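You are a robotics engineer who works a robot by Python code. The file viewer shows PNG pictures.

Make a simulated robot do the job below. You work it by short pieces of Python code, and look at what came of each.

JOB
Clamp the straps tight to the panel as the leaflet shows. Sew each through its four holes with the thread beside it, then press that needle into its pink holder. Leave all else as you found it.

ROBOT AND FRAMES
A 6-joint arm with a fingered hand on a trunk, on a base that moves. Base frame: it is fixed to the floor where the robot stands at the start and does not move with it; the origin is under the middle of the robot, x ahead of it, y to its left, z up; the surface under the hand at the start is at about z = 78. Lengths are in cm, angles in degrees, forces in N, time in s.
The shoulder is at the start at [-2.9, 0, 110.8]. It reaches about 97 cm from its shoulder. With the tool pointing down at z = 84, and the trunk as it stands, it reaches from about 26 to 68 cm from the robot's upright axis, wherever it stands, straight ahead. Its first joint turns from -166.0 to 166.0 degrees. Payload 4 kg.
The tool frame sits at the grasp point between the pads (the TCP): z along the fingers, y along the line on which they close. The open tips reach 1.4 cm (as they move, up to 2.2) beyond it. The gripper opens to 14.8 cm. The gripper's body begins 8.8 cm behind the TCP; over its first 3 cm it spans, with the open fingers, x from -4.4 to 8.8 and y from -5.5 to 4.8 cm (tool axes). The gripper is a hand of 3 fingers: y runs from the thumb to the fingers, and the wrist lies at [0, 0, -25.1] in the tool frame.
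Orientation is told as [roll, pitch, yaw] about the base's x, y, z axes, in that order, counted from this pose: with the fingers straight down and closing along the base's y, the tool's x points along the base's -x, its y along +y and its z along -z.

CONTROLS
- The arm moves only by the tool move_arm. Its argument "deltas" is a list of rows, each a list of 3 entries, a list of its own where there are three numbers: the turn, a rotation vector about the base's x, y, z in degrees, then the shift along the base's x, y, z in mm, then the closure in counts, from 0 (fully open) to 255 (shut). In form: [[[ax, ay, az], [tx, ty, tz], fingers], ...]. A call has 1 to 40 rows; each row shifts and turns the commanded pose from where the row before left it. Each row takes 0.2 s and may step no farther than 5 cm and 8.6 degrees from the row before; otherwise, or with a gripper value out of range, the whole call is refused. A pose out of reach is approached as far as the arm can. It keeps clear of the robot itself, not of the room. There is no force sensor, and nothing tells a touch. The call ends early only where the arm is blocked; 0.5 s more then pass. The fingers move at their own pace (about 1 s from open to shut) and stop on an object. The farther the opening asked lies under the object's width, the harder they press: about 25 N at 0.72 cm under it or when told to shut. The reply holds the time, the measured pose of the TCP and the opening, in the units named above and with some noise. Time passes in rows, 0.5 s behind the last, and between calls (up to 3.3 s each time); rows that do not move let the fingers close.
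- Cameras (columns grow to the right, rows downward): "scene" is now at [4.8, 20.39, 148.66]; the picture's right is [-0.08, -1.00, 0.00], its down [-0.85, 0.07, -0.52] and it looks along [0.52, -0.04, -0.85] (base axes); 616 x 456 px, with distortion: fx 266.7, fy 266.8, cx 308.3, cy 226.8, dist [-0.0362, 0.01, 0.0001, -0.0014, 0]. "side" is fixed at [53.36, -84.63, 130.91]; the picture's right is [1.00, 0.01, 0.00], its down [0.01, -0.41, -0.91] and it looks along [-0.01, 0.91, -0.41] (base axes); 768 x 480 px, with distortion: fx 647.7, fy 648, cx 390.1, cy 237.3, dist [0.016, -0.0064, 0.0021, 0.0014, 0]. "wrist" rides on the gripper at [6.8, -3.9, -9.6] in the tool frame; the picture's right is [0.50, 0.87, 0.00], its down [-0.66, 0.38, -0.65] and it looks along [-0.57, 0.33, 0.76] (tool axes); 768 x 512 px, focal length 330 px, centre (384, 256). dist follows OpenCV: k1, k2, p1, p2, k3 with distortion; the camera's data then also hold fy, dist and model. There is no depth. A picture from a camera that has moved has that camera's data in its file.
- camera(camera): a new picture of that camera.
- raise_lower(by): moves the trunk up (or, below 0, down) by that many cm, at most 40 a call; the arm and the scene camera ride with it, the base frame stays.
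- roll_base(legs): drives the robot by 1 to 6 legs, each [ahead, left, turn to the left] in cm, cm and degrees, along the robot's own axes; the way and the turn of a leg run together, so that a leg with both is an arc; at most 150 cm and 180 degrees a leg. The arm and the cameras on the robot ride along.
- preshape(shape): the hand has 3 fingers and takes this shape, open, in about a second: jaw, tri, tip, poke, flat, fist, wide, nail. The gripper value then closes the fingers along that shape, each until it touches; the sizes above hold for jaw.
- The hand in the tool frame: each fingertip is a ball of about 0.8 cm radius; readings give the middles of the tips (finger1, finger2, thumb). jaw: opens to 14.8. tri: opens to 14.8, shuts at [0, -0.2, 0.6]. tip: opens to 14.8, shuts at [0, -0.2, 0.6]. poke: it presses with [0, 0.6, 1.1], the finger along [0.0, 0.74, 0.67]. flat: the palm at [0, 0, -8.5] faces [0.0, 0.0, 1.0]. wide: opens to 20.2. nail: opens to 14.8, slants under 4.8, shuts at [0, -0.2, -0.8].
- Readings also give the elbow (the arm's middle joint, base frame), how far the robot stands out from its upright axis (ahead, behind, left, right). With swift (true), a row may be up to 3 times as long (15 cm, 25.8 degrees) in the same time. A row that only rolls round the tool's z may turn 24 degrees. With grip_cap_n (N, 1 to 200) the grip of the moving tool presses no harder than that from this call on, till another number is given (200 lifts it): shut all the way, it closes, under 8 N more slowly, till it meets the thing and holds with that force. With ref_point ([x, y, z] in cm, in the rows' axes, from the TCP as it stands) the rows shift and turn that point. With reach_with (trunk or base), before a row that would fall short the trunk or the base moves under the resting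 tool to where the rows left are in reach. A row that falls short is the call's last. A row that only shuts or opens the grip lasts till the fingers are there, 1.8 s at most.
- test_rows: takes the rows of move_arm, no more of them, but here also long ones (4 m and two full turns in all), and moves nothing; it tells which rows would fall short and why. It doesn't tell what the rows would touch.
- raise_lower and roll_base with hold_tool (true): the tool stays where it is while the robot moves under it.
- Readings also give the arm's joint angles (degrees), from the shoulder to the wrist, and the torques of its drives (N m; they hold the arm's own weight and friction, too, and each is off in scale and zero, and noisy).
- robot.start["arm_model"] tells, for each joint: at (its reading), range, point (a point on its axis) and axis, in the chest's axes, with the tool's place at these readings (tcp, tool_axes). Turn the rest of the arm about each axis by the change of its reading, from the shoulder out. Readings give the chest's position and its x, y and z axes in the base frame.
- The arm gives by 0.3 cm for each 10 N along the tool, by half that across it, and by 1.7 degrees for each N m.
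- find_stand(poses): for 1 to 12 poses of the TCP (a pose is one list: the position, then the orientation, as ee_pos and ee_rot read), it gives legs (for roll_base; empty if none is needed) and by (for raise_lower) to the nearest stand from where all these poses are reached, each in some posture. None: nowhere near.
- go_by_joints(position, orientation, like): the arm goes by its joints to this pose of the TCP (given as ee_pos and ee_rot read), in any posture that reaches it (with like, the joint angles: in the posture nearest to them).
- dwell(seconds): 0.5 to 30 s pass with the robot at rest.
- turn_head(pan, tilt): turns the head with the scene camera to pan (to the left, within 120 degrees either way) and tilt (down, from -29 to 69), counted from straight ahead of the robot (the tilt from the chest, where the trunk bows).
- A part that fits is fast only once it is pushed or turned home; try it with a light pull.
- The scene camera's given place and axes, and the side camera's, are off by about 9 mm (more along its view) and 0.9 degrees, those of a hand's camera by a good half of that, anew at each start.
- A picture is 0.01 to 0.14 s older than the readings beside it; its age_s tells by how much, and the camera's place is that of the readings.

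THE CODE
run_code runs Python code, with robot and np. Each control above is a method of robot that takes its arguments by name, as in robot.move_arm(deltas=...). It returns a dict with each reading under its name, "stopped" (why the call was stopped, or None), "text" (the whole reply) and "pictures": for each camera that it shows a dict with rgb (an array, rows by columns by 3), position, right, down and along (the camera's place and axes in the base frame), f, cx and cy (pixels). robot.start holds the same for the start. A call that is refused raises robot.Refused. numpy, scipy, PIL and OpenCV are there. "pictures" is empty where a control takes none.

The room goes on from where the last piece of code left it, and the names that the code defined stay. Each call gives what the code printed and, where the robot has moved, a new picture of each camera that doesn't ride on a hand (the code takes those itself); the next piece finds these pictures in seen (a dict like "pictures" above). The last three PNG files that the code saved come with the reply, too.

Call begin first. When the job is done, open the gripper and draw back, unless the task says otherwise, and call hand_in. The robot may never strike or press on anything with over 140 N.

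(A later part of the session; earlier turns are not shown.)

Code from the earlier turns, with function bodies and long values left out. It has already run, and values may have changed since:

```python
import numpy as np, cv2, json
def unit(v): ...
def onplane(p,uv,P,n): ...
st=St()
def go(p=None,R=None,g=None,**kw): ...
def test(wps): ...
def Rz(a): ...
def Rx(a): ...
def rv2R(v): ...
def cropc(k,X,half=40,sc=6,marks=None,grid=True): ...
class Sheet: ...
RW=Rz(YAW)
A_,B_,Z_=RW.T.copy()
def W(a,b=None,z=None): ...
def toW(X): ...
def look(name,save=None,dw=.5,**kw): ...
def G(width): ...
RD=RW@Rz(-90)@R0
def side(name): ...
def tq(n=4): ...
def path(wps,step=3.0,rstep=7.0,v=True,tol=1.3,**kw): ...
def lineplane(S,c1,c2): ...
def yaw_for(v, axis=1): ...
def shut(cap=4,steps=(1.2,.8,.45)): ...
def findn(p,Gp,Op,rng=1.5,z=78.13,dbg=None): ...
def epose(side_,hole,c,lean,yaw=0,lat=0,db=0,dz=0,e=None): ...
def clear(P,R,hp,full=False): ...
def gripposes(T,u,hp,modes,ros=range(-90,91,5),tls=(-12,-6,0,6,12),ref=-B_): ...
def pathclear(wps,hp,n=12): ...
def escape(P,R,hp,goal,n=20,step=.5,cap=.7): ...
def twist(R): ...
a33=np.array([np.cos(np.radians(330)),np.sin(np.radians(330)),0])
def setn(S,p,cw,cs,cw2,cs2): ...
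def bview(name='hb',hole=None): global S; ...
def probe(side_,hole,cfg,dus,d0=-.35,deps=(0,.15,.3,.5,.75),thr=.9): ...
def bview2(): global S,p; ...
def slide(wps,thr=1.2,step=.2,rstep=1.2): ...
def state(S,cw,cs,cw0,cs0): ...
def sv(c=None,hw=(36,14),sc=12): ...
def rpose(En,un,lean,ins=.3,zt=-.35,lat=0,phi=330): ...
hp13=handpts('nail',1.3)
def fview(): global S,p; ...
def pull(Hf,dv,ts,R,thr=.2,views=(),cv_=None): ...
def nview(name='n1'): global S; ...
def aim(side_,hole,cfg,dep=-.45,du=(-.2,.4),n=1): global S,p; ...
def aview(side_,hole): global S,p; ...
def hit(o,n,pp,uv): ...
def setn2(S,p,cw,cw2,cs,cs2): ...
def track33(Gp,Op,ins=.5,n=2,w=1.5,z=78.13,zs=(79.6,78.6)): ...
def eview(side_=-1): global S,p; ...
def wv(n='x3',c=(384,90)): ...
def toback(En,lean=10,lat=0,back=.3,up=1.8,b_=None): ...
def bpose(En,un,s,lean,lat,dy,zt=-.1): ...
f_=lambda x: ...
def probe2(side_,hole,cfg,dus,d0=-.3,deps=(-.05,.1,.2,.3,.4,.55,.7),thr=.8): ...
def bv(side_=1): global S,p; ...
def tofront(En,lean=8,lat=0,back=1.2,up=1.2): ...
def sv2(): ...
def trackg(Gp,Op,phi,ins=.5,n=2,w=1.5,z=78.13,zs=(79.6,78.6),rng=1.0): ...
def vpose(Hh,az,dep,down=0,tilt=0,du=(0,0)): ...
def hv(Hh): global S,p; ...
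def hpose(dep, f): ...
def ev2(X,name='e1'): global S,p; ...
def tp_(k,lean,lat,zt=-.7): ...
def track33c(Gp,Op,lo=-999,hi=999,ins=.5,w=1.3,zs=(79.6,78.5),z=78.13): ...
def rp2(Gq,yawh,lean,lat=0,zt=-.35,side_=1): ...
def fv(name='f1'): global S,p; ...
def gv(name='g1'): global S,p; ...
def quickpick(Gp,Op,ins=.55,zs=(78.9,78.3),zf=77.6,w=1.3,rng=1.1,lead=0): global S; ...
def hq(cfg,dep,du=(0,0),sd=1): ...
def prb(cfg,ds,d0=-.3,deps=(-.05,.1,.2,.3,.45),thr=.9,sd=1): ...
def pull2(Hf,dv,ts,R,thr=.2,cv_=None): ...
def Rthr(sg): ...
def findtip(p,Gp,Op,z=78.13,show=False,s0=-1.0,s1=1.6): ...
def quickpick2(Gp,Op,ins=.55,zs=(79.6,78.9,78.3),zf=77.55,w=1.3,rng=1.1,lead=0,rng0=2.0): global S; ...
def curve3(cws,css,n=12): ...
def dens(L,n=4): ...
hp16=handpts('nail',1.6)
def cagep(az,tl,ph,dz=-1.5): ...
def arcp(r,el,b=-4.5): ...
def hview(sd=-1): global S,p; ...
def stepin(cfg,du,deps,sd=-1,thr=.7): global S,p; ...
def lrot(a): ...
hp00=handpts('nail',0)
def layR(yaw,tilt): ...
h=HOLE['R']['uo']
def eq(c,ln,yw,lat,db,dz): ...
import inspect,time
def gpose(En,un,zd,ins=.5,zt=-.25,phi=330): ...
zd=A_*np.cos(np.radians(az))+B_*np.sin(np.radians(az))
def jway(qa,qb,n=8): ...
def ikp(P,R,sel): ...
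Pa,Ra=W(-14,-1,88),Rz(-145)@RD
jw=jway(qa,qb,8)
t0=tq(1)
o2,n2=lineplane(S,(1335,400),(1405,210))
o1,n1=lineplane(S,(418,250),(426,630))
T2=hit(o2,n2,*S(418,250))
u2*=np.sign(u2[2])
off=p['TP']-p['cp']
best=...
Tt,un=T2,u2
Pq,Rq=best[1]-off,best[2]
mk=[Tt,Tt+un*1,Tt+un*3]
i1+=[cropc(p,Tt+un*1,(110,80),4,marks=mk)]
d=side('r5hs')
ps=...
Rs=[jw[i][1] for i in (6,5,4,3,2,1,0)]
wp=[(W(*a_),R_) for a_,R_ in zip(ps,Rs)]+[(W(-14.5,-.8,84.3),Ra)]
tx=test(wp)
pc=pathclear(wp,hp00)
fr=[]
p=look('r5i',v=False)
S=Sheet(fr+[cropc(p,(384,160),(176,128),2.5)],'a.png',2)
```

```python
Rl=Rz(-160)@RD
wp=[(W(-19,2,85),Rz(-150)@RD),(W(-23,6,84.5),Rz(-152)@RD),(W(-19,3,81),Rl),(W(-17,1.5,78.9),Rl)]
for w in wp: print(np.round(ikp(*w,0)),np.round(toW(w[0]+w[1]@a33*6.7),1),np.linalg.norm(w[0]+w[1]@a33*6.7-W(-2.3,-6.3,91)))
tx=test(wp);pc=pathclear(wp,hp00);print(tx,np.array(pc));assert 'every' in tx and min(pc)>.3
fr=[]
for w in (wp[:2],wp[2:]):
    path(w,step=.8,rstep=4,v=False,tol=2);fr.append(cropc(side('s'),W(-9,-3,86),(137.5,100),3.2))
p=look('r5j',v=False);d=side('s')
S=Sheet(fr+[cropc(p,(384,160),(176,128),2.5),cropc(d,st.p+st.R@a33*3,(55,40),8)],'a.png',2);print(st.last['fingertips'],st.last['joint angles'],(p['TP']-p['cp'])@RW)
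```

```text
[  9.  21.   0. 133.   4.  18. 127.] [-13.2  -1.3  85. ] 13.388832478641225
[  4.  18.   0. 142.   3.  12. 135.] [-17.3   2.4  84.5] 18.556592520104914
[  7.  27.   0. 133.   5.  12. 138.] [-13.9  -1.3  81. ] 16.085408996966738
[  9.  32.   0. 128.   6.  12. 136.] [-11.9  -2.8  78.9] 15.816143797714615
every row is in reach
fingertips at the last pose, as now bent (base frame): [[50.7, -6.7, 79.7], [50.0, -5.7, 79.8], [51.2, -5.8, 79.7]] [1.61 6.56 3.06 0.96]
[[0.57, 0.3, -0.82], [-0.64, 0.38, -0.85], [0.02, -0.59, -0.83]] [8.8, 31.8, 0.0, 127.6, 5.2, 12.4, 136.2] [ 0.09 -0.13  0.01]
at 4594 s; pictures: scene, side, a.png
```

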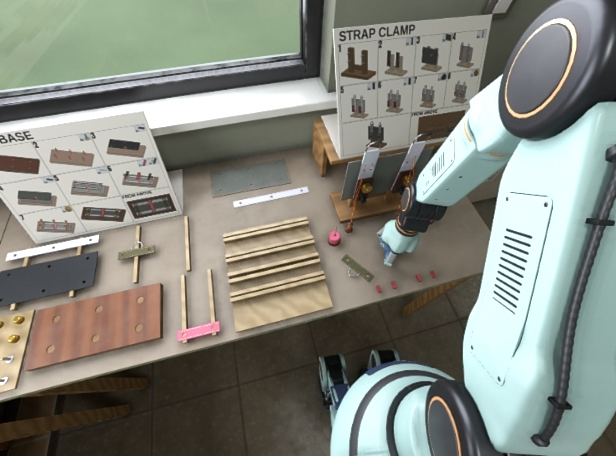

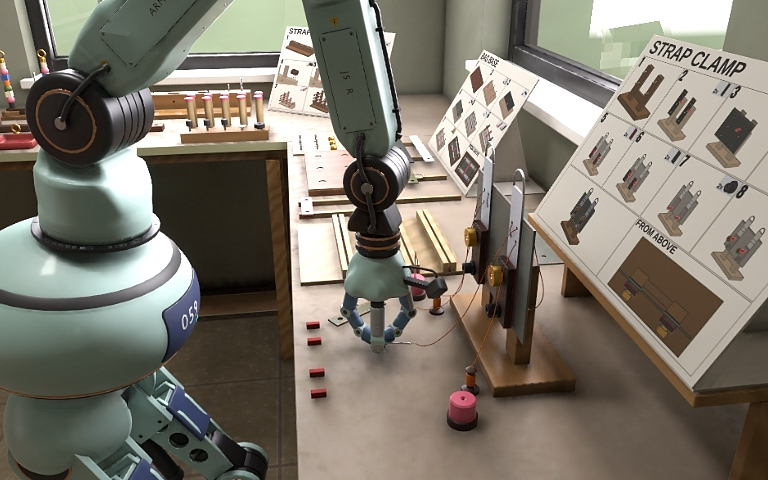

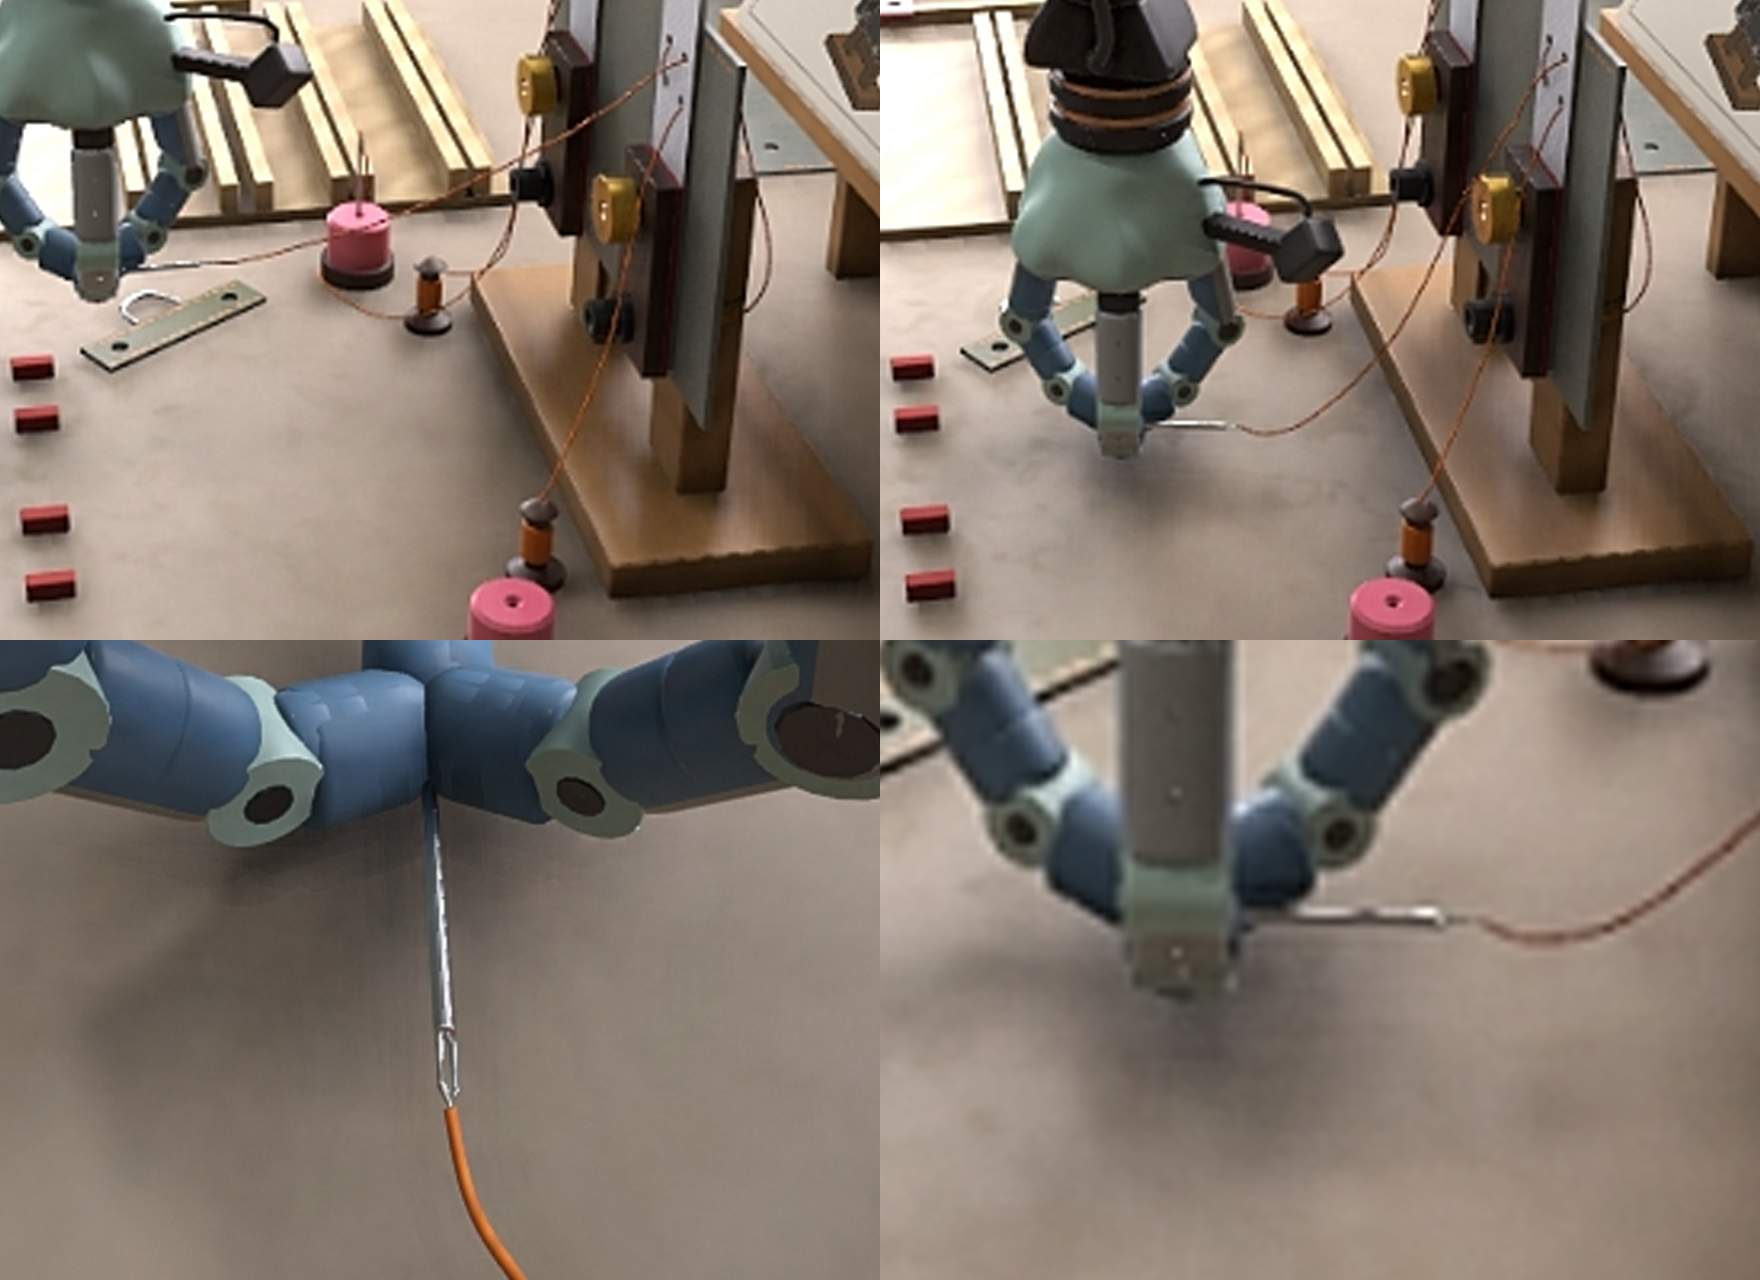

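```python
R_=layR(-160,11);P_=W(-17,1.5,78.3);print(clear(P_,R_,hp00,True),test([(P_,R_)]))
go(P_+Z_*.4,R_,step=.5,rstep=3,v=False);go(P_,R_,step=.3,v=False)
p=look('r5k',v=False,dw=0);i1=[cropc(p,(384,160),(176,128),2.5)]
for w in (.5,1.0,1.4): go(g=G(w),v=False)
go(st.p+Z_*3,step=1,v=False)
Op=W(-17,1.5,78.13)-Rl@a33*.3;Gp=Op+Rl@a33*7.15
p=look('r5l',v=False,dw=0);Gp,Op=findn(p,Gp,Op,rng=1.5);i1+=[cropc(p,(384,160),(176,128),2.5,marks=[Gp,Op])]
v=unit(Op-Gp);yw=yaw_for(v)+120;yw=(yw+200)%360-200;print(yw,toW(Gp),toW(Op))
go(np.r_[(Gp+v*.5)[:2],81.5],Rz(yw)@RD,G(1.5),v=False)
p=look('r5m',v=False,dw=0);Gp,Op=findn(p,Gp,Op,rng=1.5);d=side('s')
S=Sheet(i1+[cropc(p,(Gp+Op)/2,(176,128),2.5,marks=[Gp,Op]),cropc(d,(Gp+Op)/2,(55,40),8,marks=[Gp,Op])],'a.png',2);print(toW(Gp),toW(Op),st.last['joint angles'])
```

```text
(np.float64(0.27), array([ 0.69,  0.4 , -0.86,  0.8 ]), array([-30.,  40., -60., 100.,  70.,  78.]), np.float64(11.08), array([  7.3,  -4.3, -10.8,   2. ])) every row is in reach
fingertips at the last pose, as now bent (base frame): [[50.8, -6.8, 79.0], [50.1, -5.8, 79.4], [51.3, -5.9, 79.0]]
findn score 27 dt 1.47 0.77
-105.59155775575721 [-12.7   -4.03  78.13] [-17.7    1.08  78.13]
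findn score 10 dt 0.77 1.27
[-13.24  -4.56  78.13] [-18.59   0.18  78.13] [13.6, 31.3, 0.0, 118.2, 4.3, 22.1, 78.2]
at 4602 s; pictures: scene, side, a.png
```

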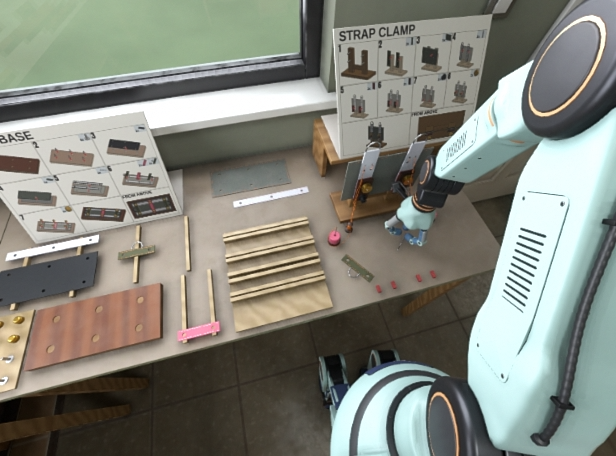

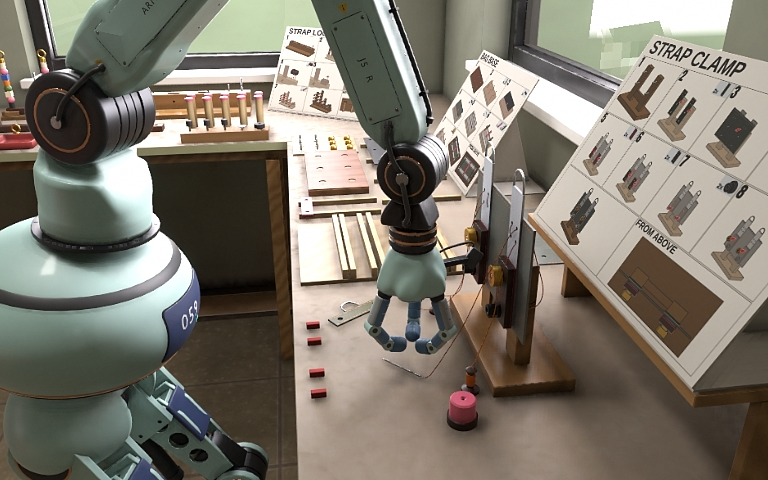

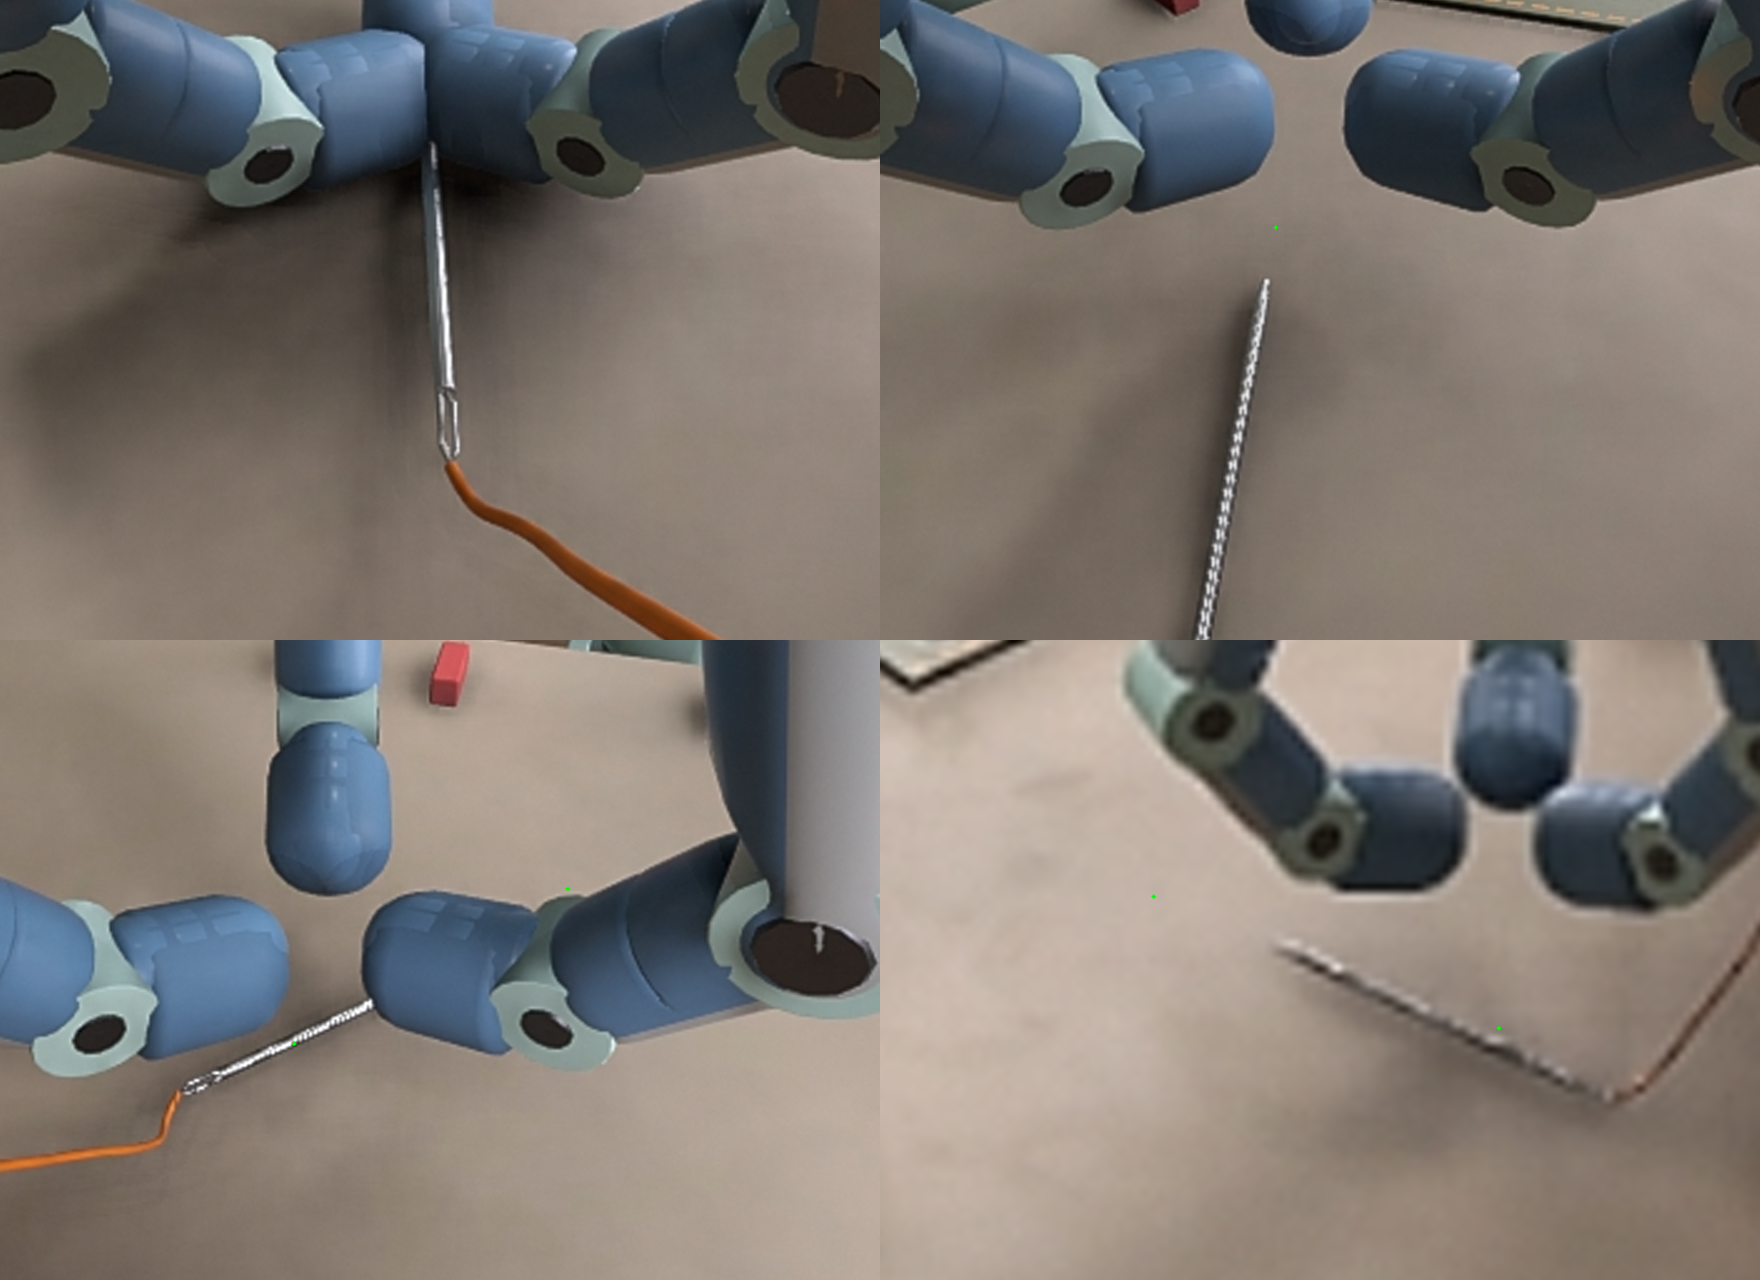

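```python
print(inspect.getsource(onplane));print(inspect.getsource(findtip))
Gp=onplane(*S(181,1091),78.13);O_=onplane(*S(370,1003),78.13);v=unit(O_-Gp);Op=Gp+v*7.15;print(toW(Gp),toW(Op),yaw_for(v))
yw=yaw_for(v)-120;yw=(yw+180)%360-180
wp=[(W(-13.5,-3.7,82),Rz(-50)@RD),(np.r_[(Gp+v*.5)[:2],81.0],Rz(yw)@RD)]
pc=pathclear(wp,hp16);print(yw,pc);assert min(pc)>.5
path(wp,step=2,rstep=8,v=False)
p=look('r5n',v=False,dw=0);Gp,Op=findn(p,Gp,Op,rng=1.5);d=side('s')
S=Sheet([cropc(p,(384,160),(176,128),2.5,marks=[Gp,Op]),cropc(d,(Gp+Op)/2,(55,40),8,marks=[Gp,Op])],'a.png',2);print(toW(Gp),toW(Op))
```

```text
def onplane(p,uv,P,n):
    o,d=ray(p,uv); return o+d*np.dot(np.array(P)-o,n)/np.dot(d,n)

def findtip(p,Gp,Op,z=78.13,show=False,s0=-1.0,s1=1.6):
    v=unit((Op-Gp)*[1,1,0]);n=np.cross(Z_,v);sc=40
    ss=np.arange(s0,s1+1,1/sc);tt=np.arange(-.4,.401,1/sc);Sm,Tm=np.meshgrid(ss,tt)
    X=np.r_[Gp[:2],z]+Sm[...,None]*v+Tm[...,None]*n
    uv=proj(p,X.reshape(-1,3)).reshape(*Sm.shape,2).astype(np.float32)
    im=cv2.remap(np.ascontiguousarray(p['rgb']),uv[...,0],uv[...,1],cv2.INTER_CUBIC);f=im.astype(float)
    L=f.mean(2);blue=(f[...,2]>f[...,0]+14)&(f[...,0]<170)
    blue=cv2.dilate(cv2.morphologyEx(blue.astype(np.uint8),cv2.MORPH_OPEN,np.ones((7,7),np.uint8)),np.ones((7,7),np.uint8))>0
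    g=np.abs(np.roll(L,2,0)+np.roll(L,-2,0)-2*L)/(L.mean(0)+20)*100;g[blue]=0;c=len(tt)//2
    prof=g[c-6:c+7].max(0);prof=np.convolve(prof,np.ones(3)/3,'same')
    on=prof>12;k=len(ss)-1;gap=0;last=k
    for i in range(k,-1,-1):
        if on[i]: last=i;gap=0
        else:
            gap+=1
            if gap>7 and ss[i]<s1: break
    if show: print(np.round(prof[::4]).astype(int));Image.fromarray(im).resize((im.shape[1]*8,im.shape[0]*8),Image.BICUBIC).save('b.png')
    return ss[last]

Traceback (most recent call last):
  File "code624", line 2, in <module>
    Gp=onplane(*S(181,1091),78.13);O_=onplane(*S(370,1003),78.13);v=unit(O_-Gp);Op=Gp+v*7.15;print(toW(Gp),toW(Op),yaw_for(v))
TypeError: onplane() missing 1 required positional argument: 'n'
at 4602 s; pictures: none, as the robot has not moved
```

```python
tp=lambda x,y:onplane(*S(x,y),W(0,0,78.13),Z_)
Gp=tp(181,1091);O_=tp(370,1003);v=unit(O_-Gp);Op=Gp+v*7.15;print(toW(Gp),toW(Op),yaw_for(v))
yw=yaw_for(v)-120;yw=(yw+180)%360-180
wp=[(W(-13.5,-3.7,82),Rz(-50)@RD),(np.r_[(Gp+v*.5)[:2],81.0],Rz(yw)@RD)]
pc=pathclear(wp,hp16);print(yw,pc);assert min(pc)>.5
path(wp,step=2,rstep=8,v=False)
p=look('r5n',v=False,dw=0);Gp,Op=findn(p,Gp,Op,rng=1.5);d=side('s')
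S=Sheet([cropc(p,(384,160),(176,128),2.5,marks=[Gp,Op]),cropc(d,(Gp+Op)/2,(55,40),8,marks=[Gp,Op])],'a.png',2);print(toW(Gp),toW(Op))
```

```text
[-11.77  -6.27  78.13] [-16.68  -1.07  78.13] 133.3717356547481
13.371735654748107 [np.float64(1.44), np.float64(1.31)]
findn score 3 dt 1.43 1.47
[-12.81  -7.25  78.13] [-17.74  -2.08  78.13]
at 4610 s; pictures: scene, side, a.png
```

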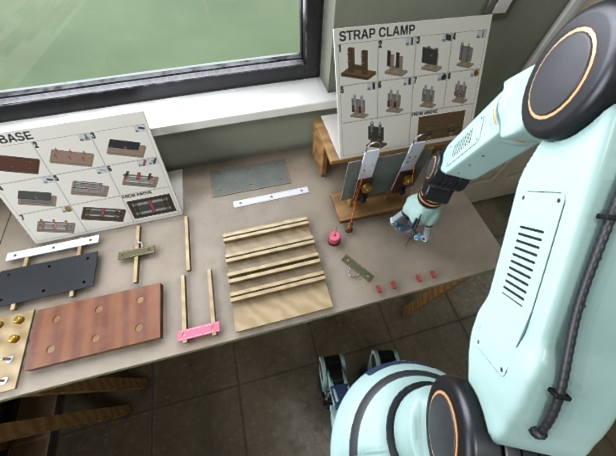

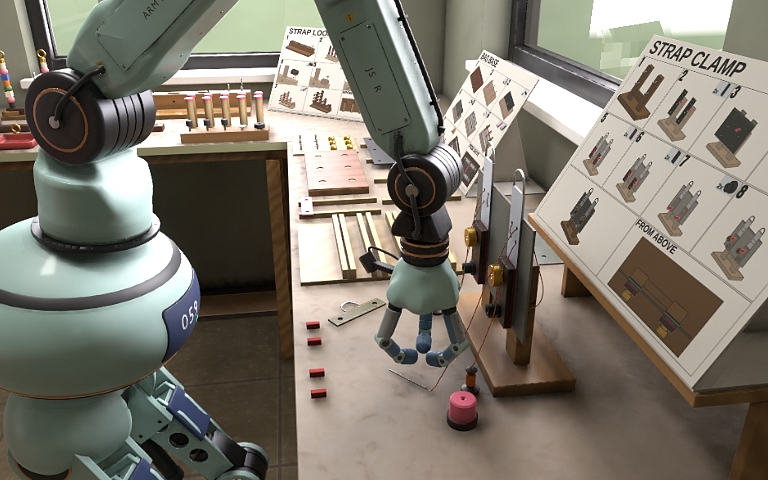

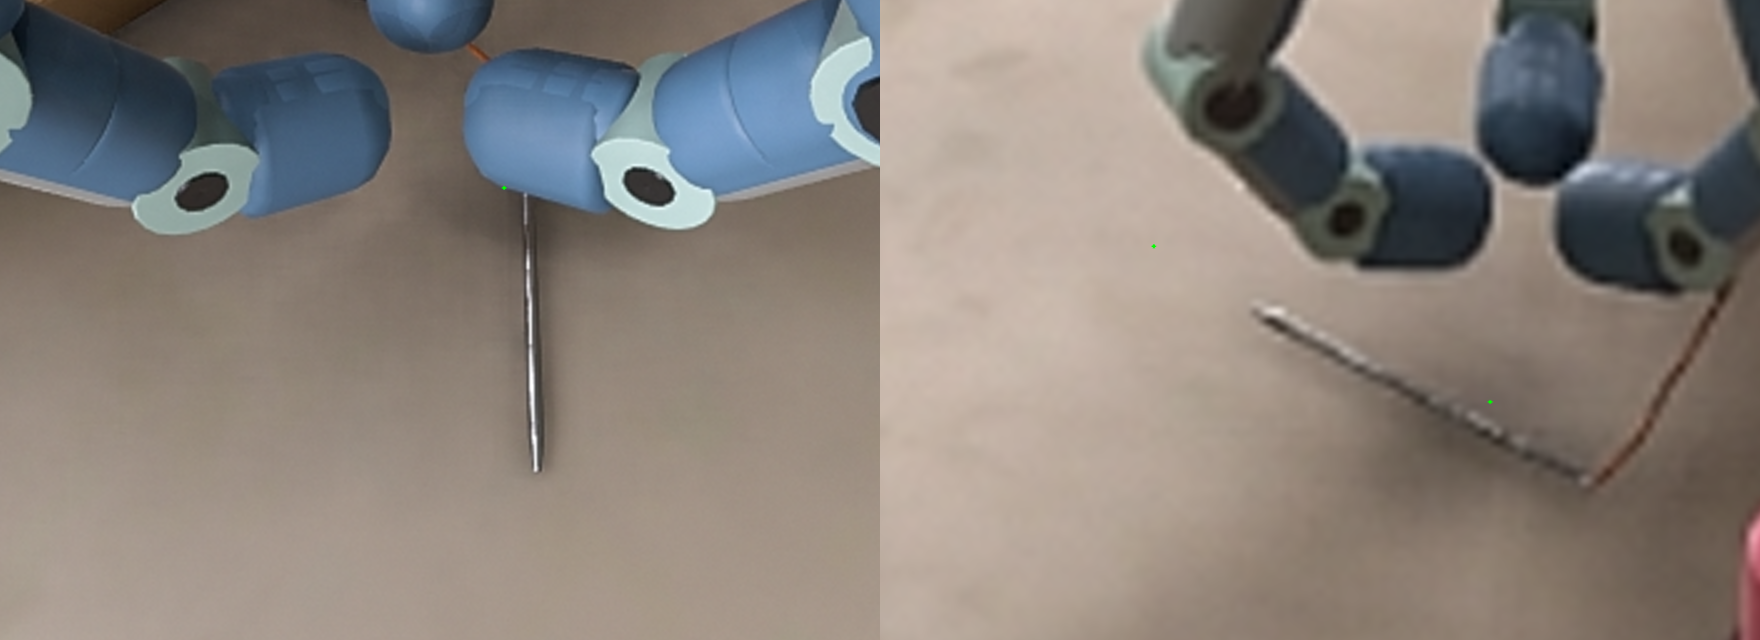

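```python
Op=tp(537,471);O_=tp(526,200);v=unit(Op-O_);Gp=Op-v*7.15;print(toW(Gp),toW(Op),toW(tp(1592,484)),toW(tp(1254,308)),yaw_for(v))
for phi in (330,90,210):
    for dy in (-15,0,15):
        yw=(yaw_for(v)+phi-90+dy+180)%360-180
        c=clear(np.r_[(Gp+v*.5)[:2],78.1],Rz(yw)@RD,hp16[hp16[:,2]<-1.2],True);print(phi,round(yw),c[:3])
p=look('r5o',v=False,dw=0);d=side('s')
S=Sheet([cropc(p,(384,160),(176,128),2.5,marks=[Gp,Op]),cropc(d,Gp,(55,40),8,marks=[Gp,Op])],'a.png',2)
```

```text
[-11.63  -9.21  78.13] [-16.35  -3.83  78.13] [-11.59  -9.64  78.13] [-16.29  -4.12  78.13] 131.28634734377482
330 -4 (np.float64(-0.73), array([-4.63,  2.67, -3.57,  0.8 ]), array([-10.8,  -7.3, -17.2, -13.6,  78. ,  81.6]))
330 11 (np.float64(-0.2), array([-4.92,  2.84, -4.02,  0.92]), array([-10.8,  -7.3, -17.2, -13.6,  78. ,  81.6]))
330 26 (np.float64(-0.35), array([-4.34,  2.51, -3.12,  0.8 ]), array([ -7.6,  -5.2, -11.2,  -8.8,  78. ,  81.6]))
90 116 (np.float64(-0.73), array([ 0.  , -5.34, -3.57,  0.8 ]), array([-10.8,  -7.3, -17.2, -13.6,  78. ,  81.6]))
90 131 (np.float64(-0.2), array([ 0.  , -5.68, -4.02,  0.92]), array([-10.8,  -7.3, -17.2, -13.6,  78. ,  81.6]))
90 146 (np.float64(-0.35), array([ 0.  , -5.01, -3.12,  0.8 ]), array([ -7.6,  -5.2, -11.2,  -8.8,  78. ,  81.6]))
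210 -124 (np.float64(-0.73), array([ 4.63,  2.67, -3.57,  0.8 ]), array([-10.8,  -7.3, -17.2, -13.6,  78. ,  81.6]))
210 -109 (np.float64(-1.81), array([  7.3,  -4.3, -10.8,   2. ]), array([-3.5, -1.9, -7.3, -4.7, 86.2, 88.8]))
210 -94 (np.float64(-1.1), array([  7.3,  -4.3, -10.8,   2. ]), array([-3.5, -1.9, -7.3, -4.7, 86.2, 88.8]))
at 4614 s; pictures: a.png
```

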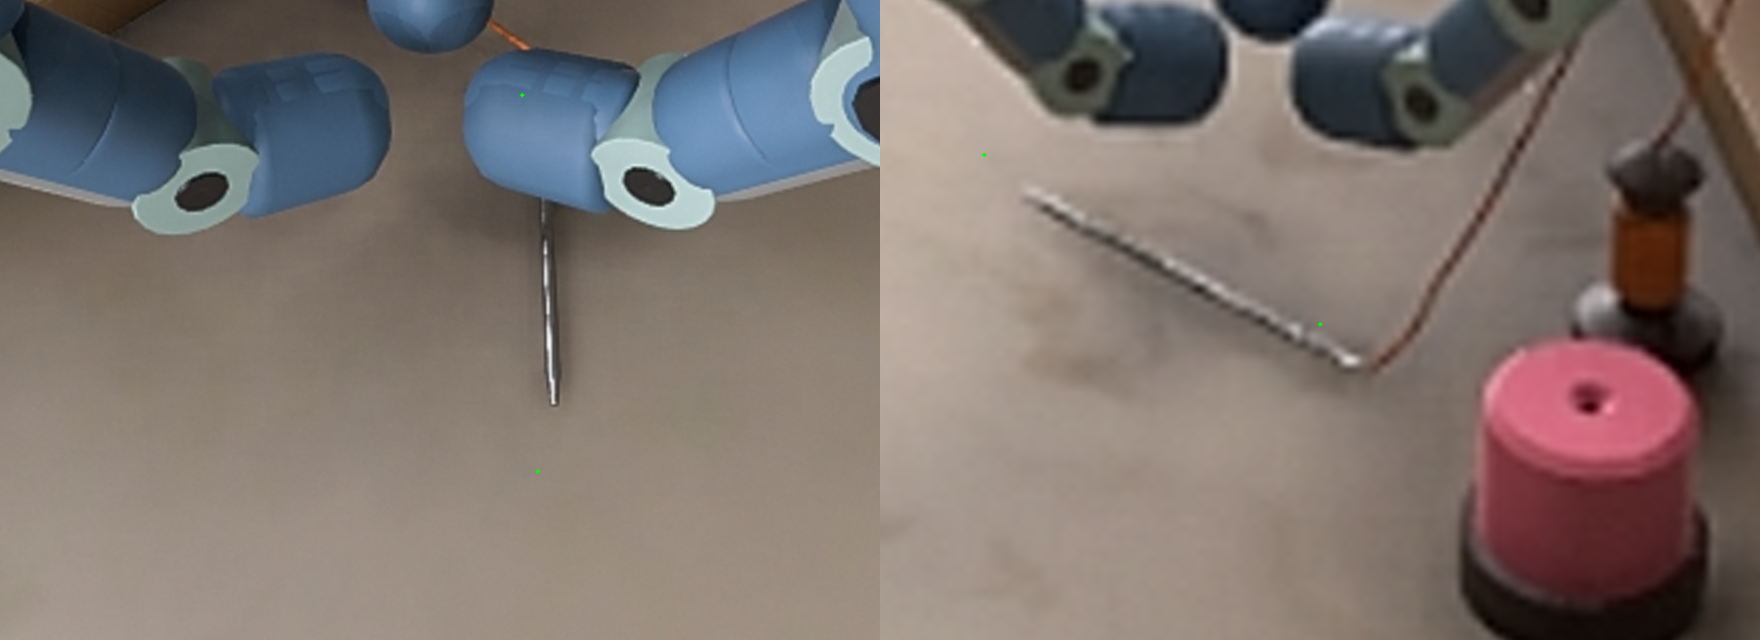

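```python
Gp=tp(554,406);O_=tp(546,205);v=unit(O_-Gp);Gp=Gp+v*1.2-np.cross(Z_,v)*.5;Op=Gp+v*7.15;print(toW(Gp),toW(Op),yaw_for(v))
yw=yaw_for(v)-120
wp=[(W(-16,-4.5,82.5),Rz(-30)@RD),(W(-16.5,-4.5,82.5),Rz(-100)@RD),(np.r_[(Gp+v*.5)[:2],81.0],Rz(yw)@RD)]
pc=pathclear(wp,hp16);print(yw,pc);assert min(pc)>.5
path(wp,step=3,rstep=8.4,v=False)
p=look('r5n',v=False,dw=0);Gp,Op=findn(p,Gp,Op,rng=1.5);d=side('s')
S=Sheet([cropc(p,(384,160),(176,128),2.5,marks=[Gp,Op]),cropc(d,(Gp+Op)/2,(55,40),8,marks=[Gp,Op])],'a.png',2);print(toW(Gp),toW(Op))
```

```text
[-15.55  -5.98  78.13] [-10.93 -11.43  78.13] -49.672526141070634
-169.67252614107065 [np.float64(1.31), np.float64(4.01), np.float64(2.2)]
findn score 32 dt 0.23 0.20
[-15.38  -5.82  78.13] [-10.77 -11.3   78.13]
at 4623 s; pictures: scene, side, a.png
```

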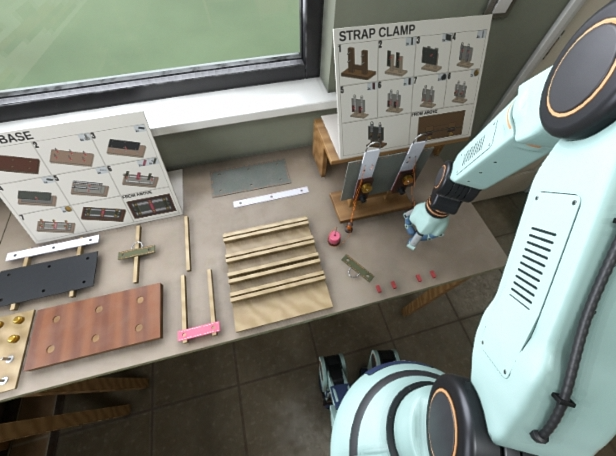

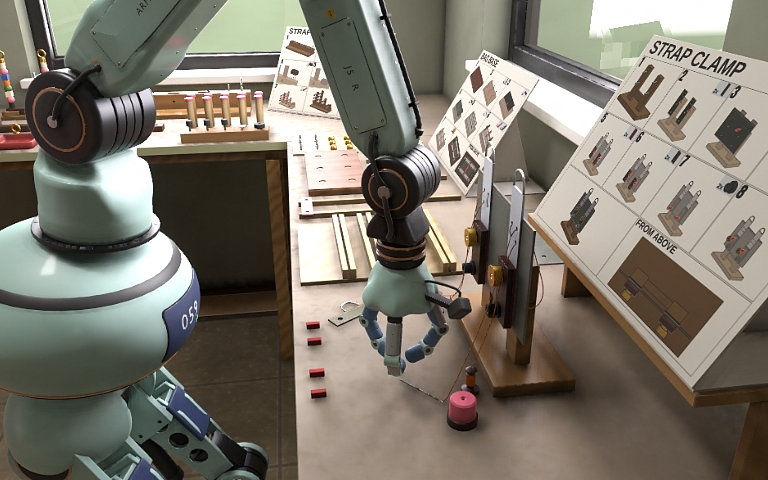

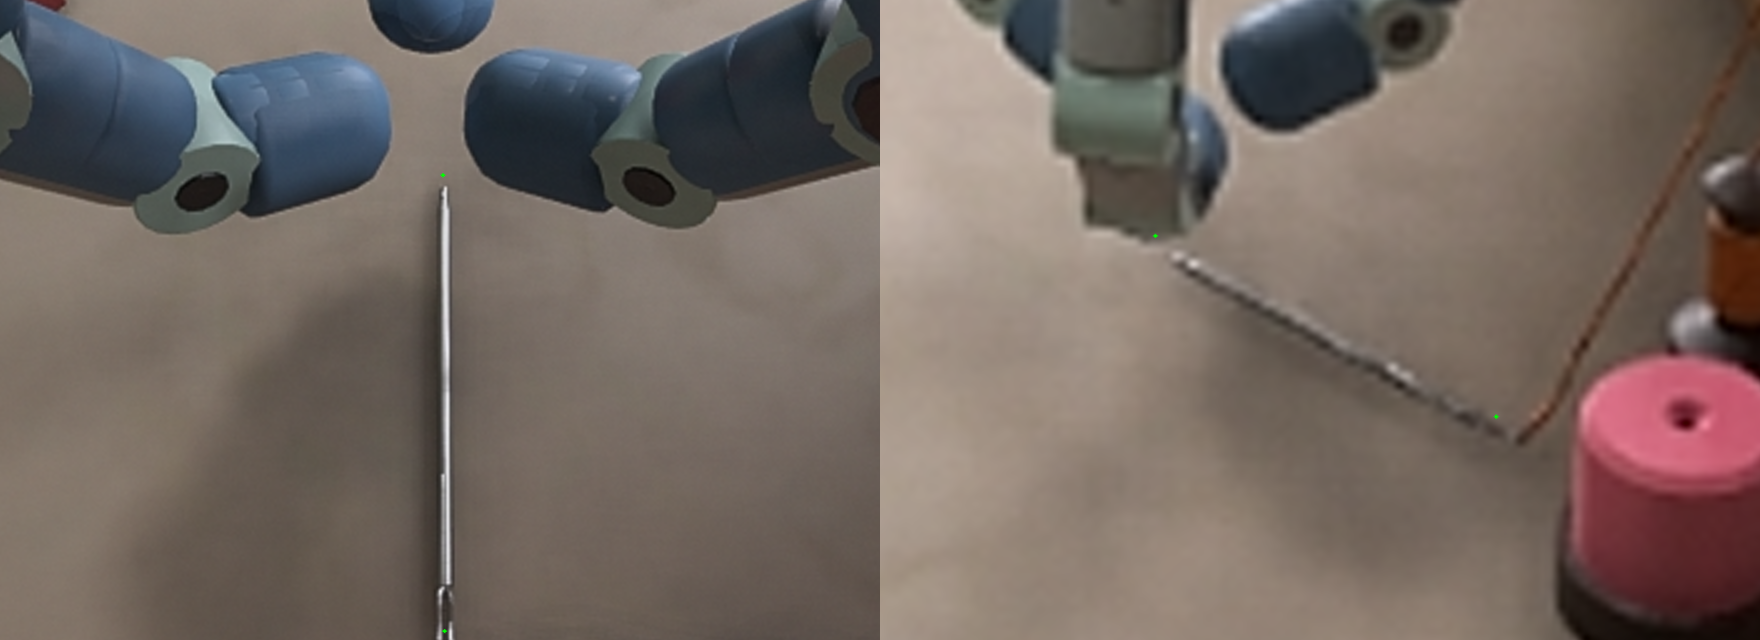

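```python
v=unit(Op-Gp);Gp=Gp+v*.7;Op=Op+v*.7
Gp,Op=quickpick2(Gp,Op,ins=.56,rng0=1.2,zf=77.5,lead=.5)
```

```text
findn score 33 dt -0.37 -0.53
tip shift 0.00
findn score 25 dt -0.40 -0.37
tip shift 0.13
findn score 22 dt 0.07 0.03
tip shift 0.15
findn score 22 dt -0.10 -0.10
tip shift 0.00
0.09 [[0.76, 0.41, -0.81], [-0.62, 0.33, -0.81], [-0.04, -0.75, -0.75]]
[[0.76, 0.41, -0.81], [-0.62, 0.33, -0.81], [-0.04, -0.75, -0.75]] [-15.37  -7.08  78.13] [-10.9  -12.66  78.13]
at 4634 s; pictures: scene, side, a.png
```

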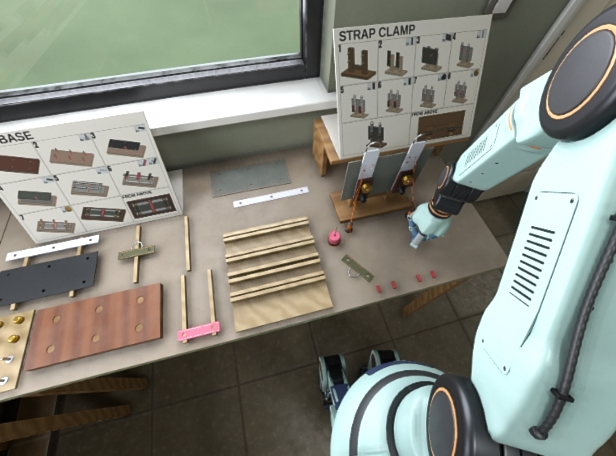

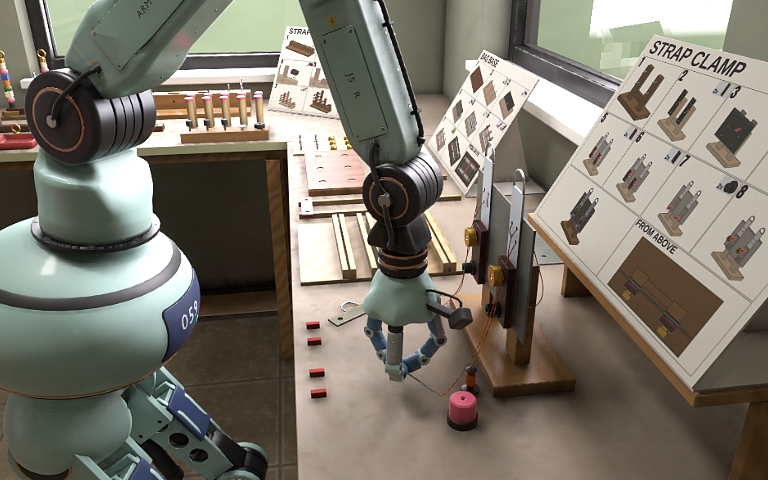

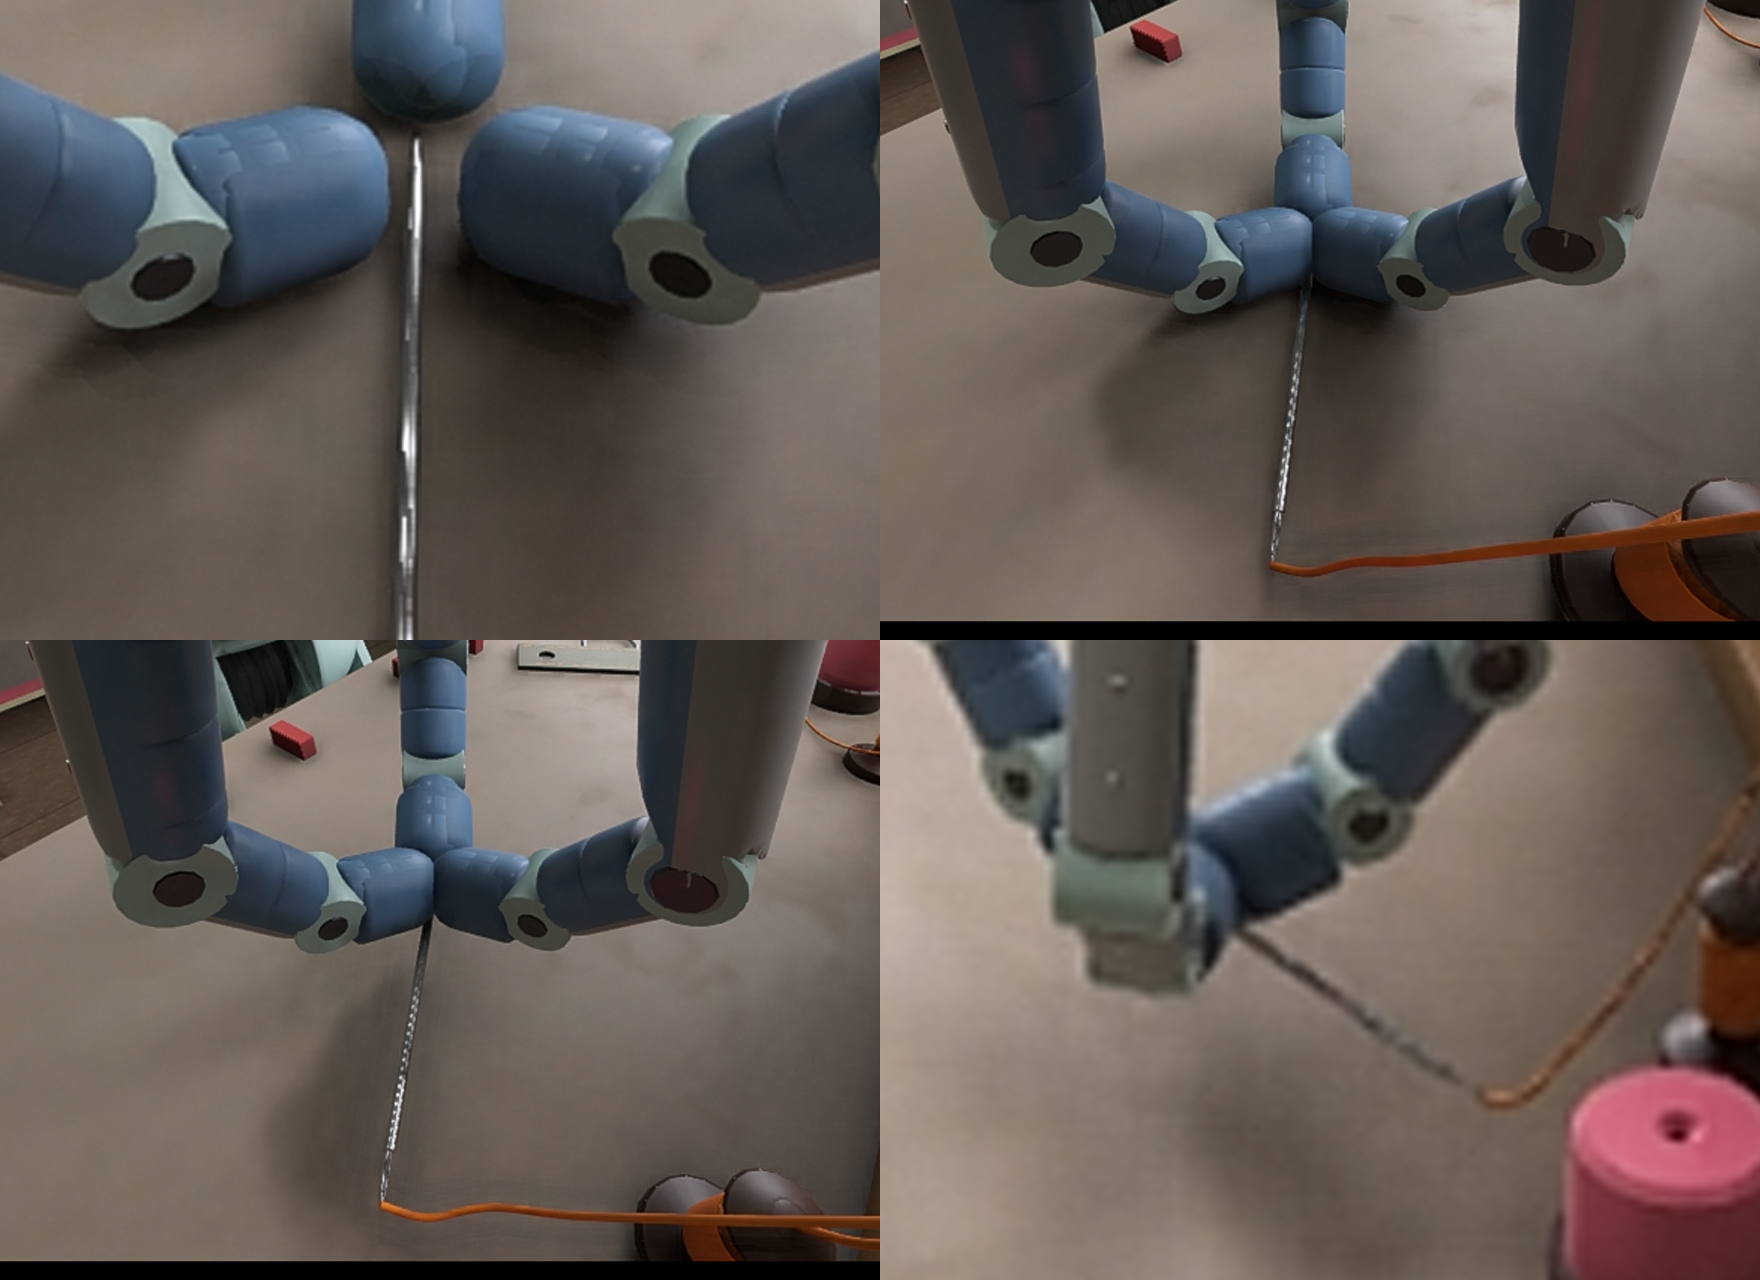

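```python
Hf=W(-.82,*h);dv=RW@unit(np.array([-.76,-.12,.64]))
Rp=layR(-111,22)
def ptip(t,R_): return Hf+dv*t-R_@a33*6.7
wp=[(W(-18,-6,86),Rz(-150)@RD),(W(-22,-7,98),layR(-125,5)),(ptip(22,Rp),Rp),(ptip(32.5,Rp),Rp)]
for w in wp: print(np.round(ikp(*w,0)),np.round(toW(w[0]),1),np.linalg.norm(w[0]+w[1]@a33*6.7-Hf))
tx=test(wp);pc=pathclear(wp,hp00);print(tx,np.array(pc));assert 'every' in tx and min(pc)>.3
path(wp[:3],step=2,rstep=6,v=False,tol=2)
fr=[]
for t_ in (26,29,32.5):
    go(ptip(t_,Rp),Rp,step=.6,v=False);fr.append(cropc(side('s'),W(-6,-7,100),(137.5,100),3.2))
p=look('r5p',v=False)
S=Sheet(fr+[cropc(p,(384,160),(176,128),2.5)],'a.png',2);print(st.last['fingertips'])
```

```text
[ 20.  23.   0. 125.   7.  24. 114.] [-18.  -6.  86.] 17.618710501735844
[ 24.   7.   0. 123.   1.  46.  91.] [-22.  -7.  98.] 14.660217429292784
[ 23.   3.   0.  99. -11.  87.  80.] [-23.7 -10.5 115.8] 21.999999999999993
[ 33.  -7.   0. 100. -13.  94.  69.] [-31.6 -11.7 122.5] 32.49999999999999
every row is in reach
fingertips at the last pose, as now bent (base frame): [[39.3, -22.1, 123.2], [38.0, -21.8, 123.6], [38.8, -20.8, 123.2]] [ 2.56  6.27  9.9  17.38]
[[0.58, 0.38, -0.68], [-0.62, 0.33, -0.81], [-0.04, -0.75, -0.75]]
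at 4645 s; pictures: scene, side, a.png
```

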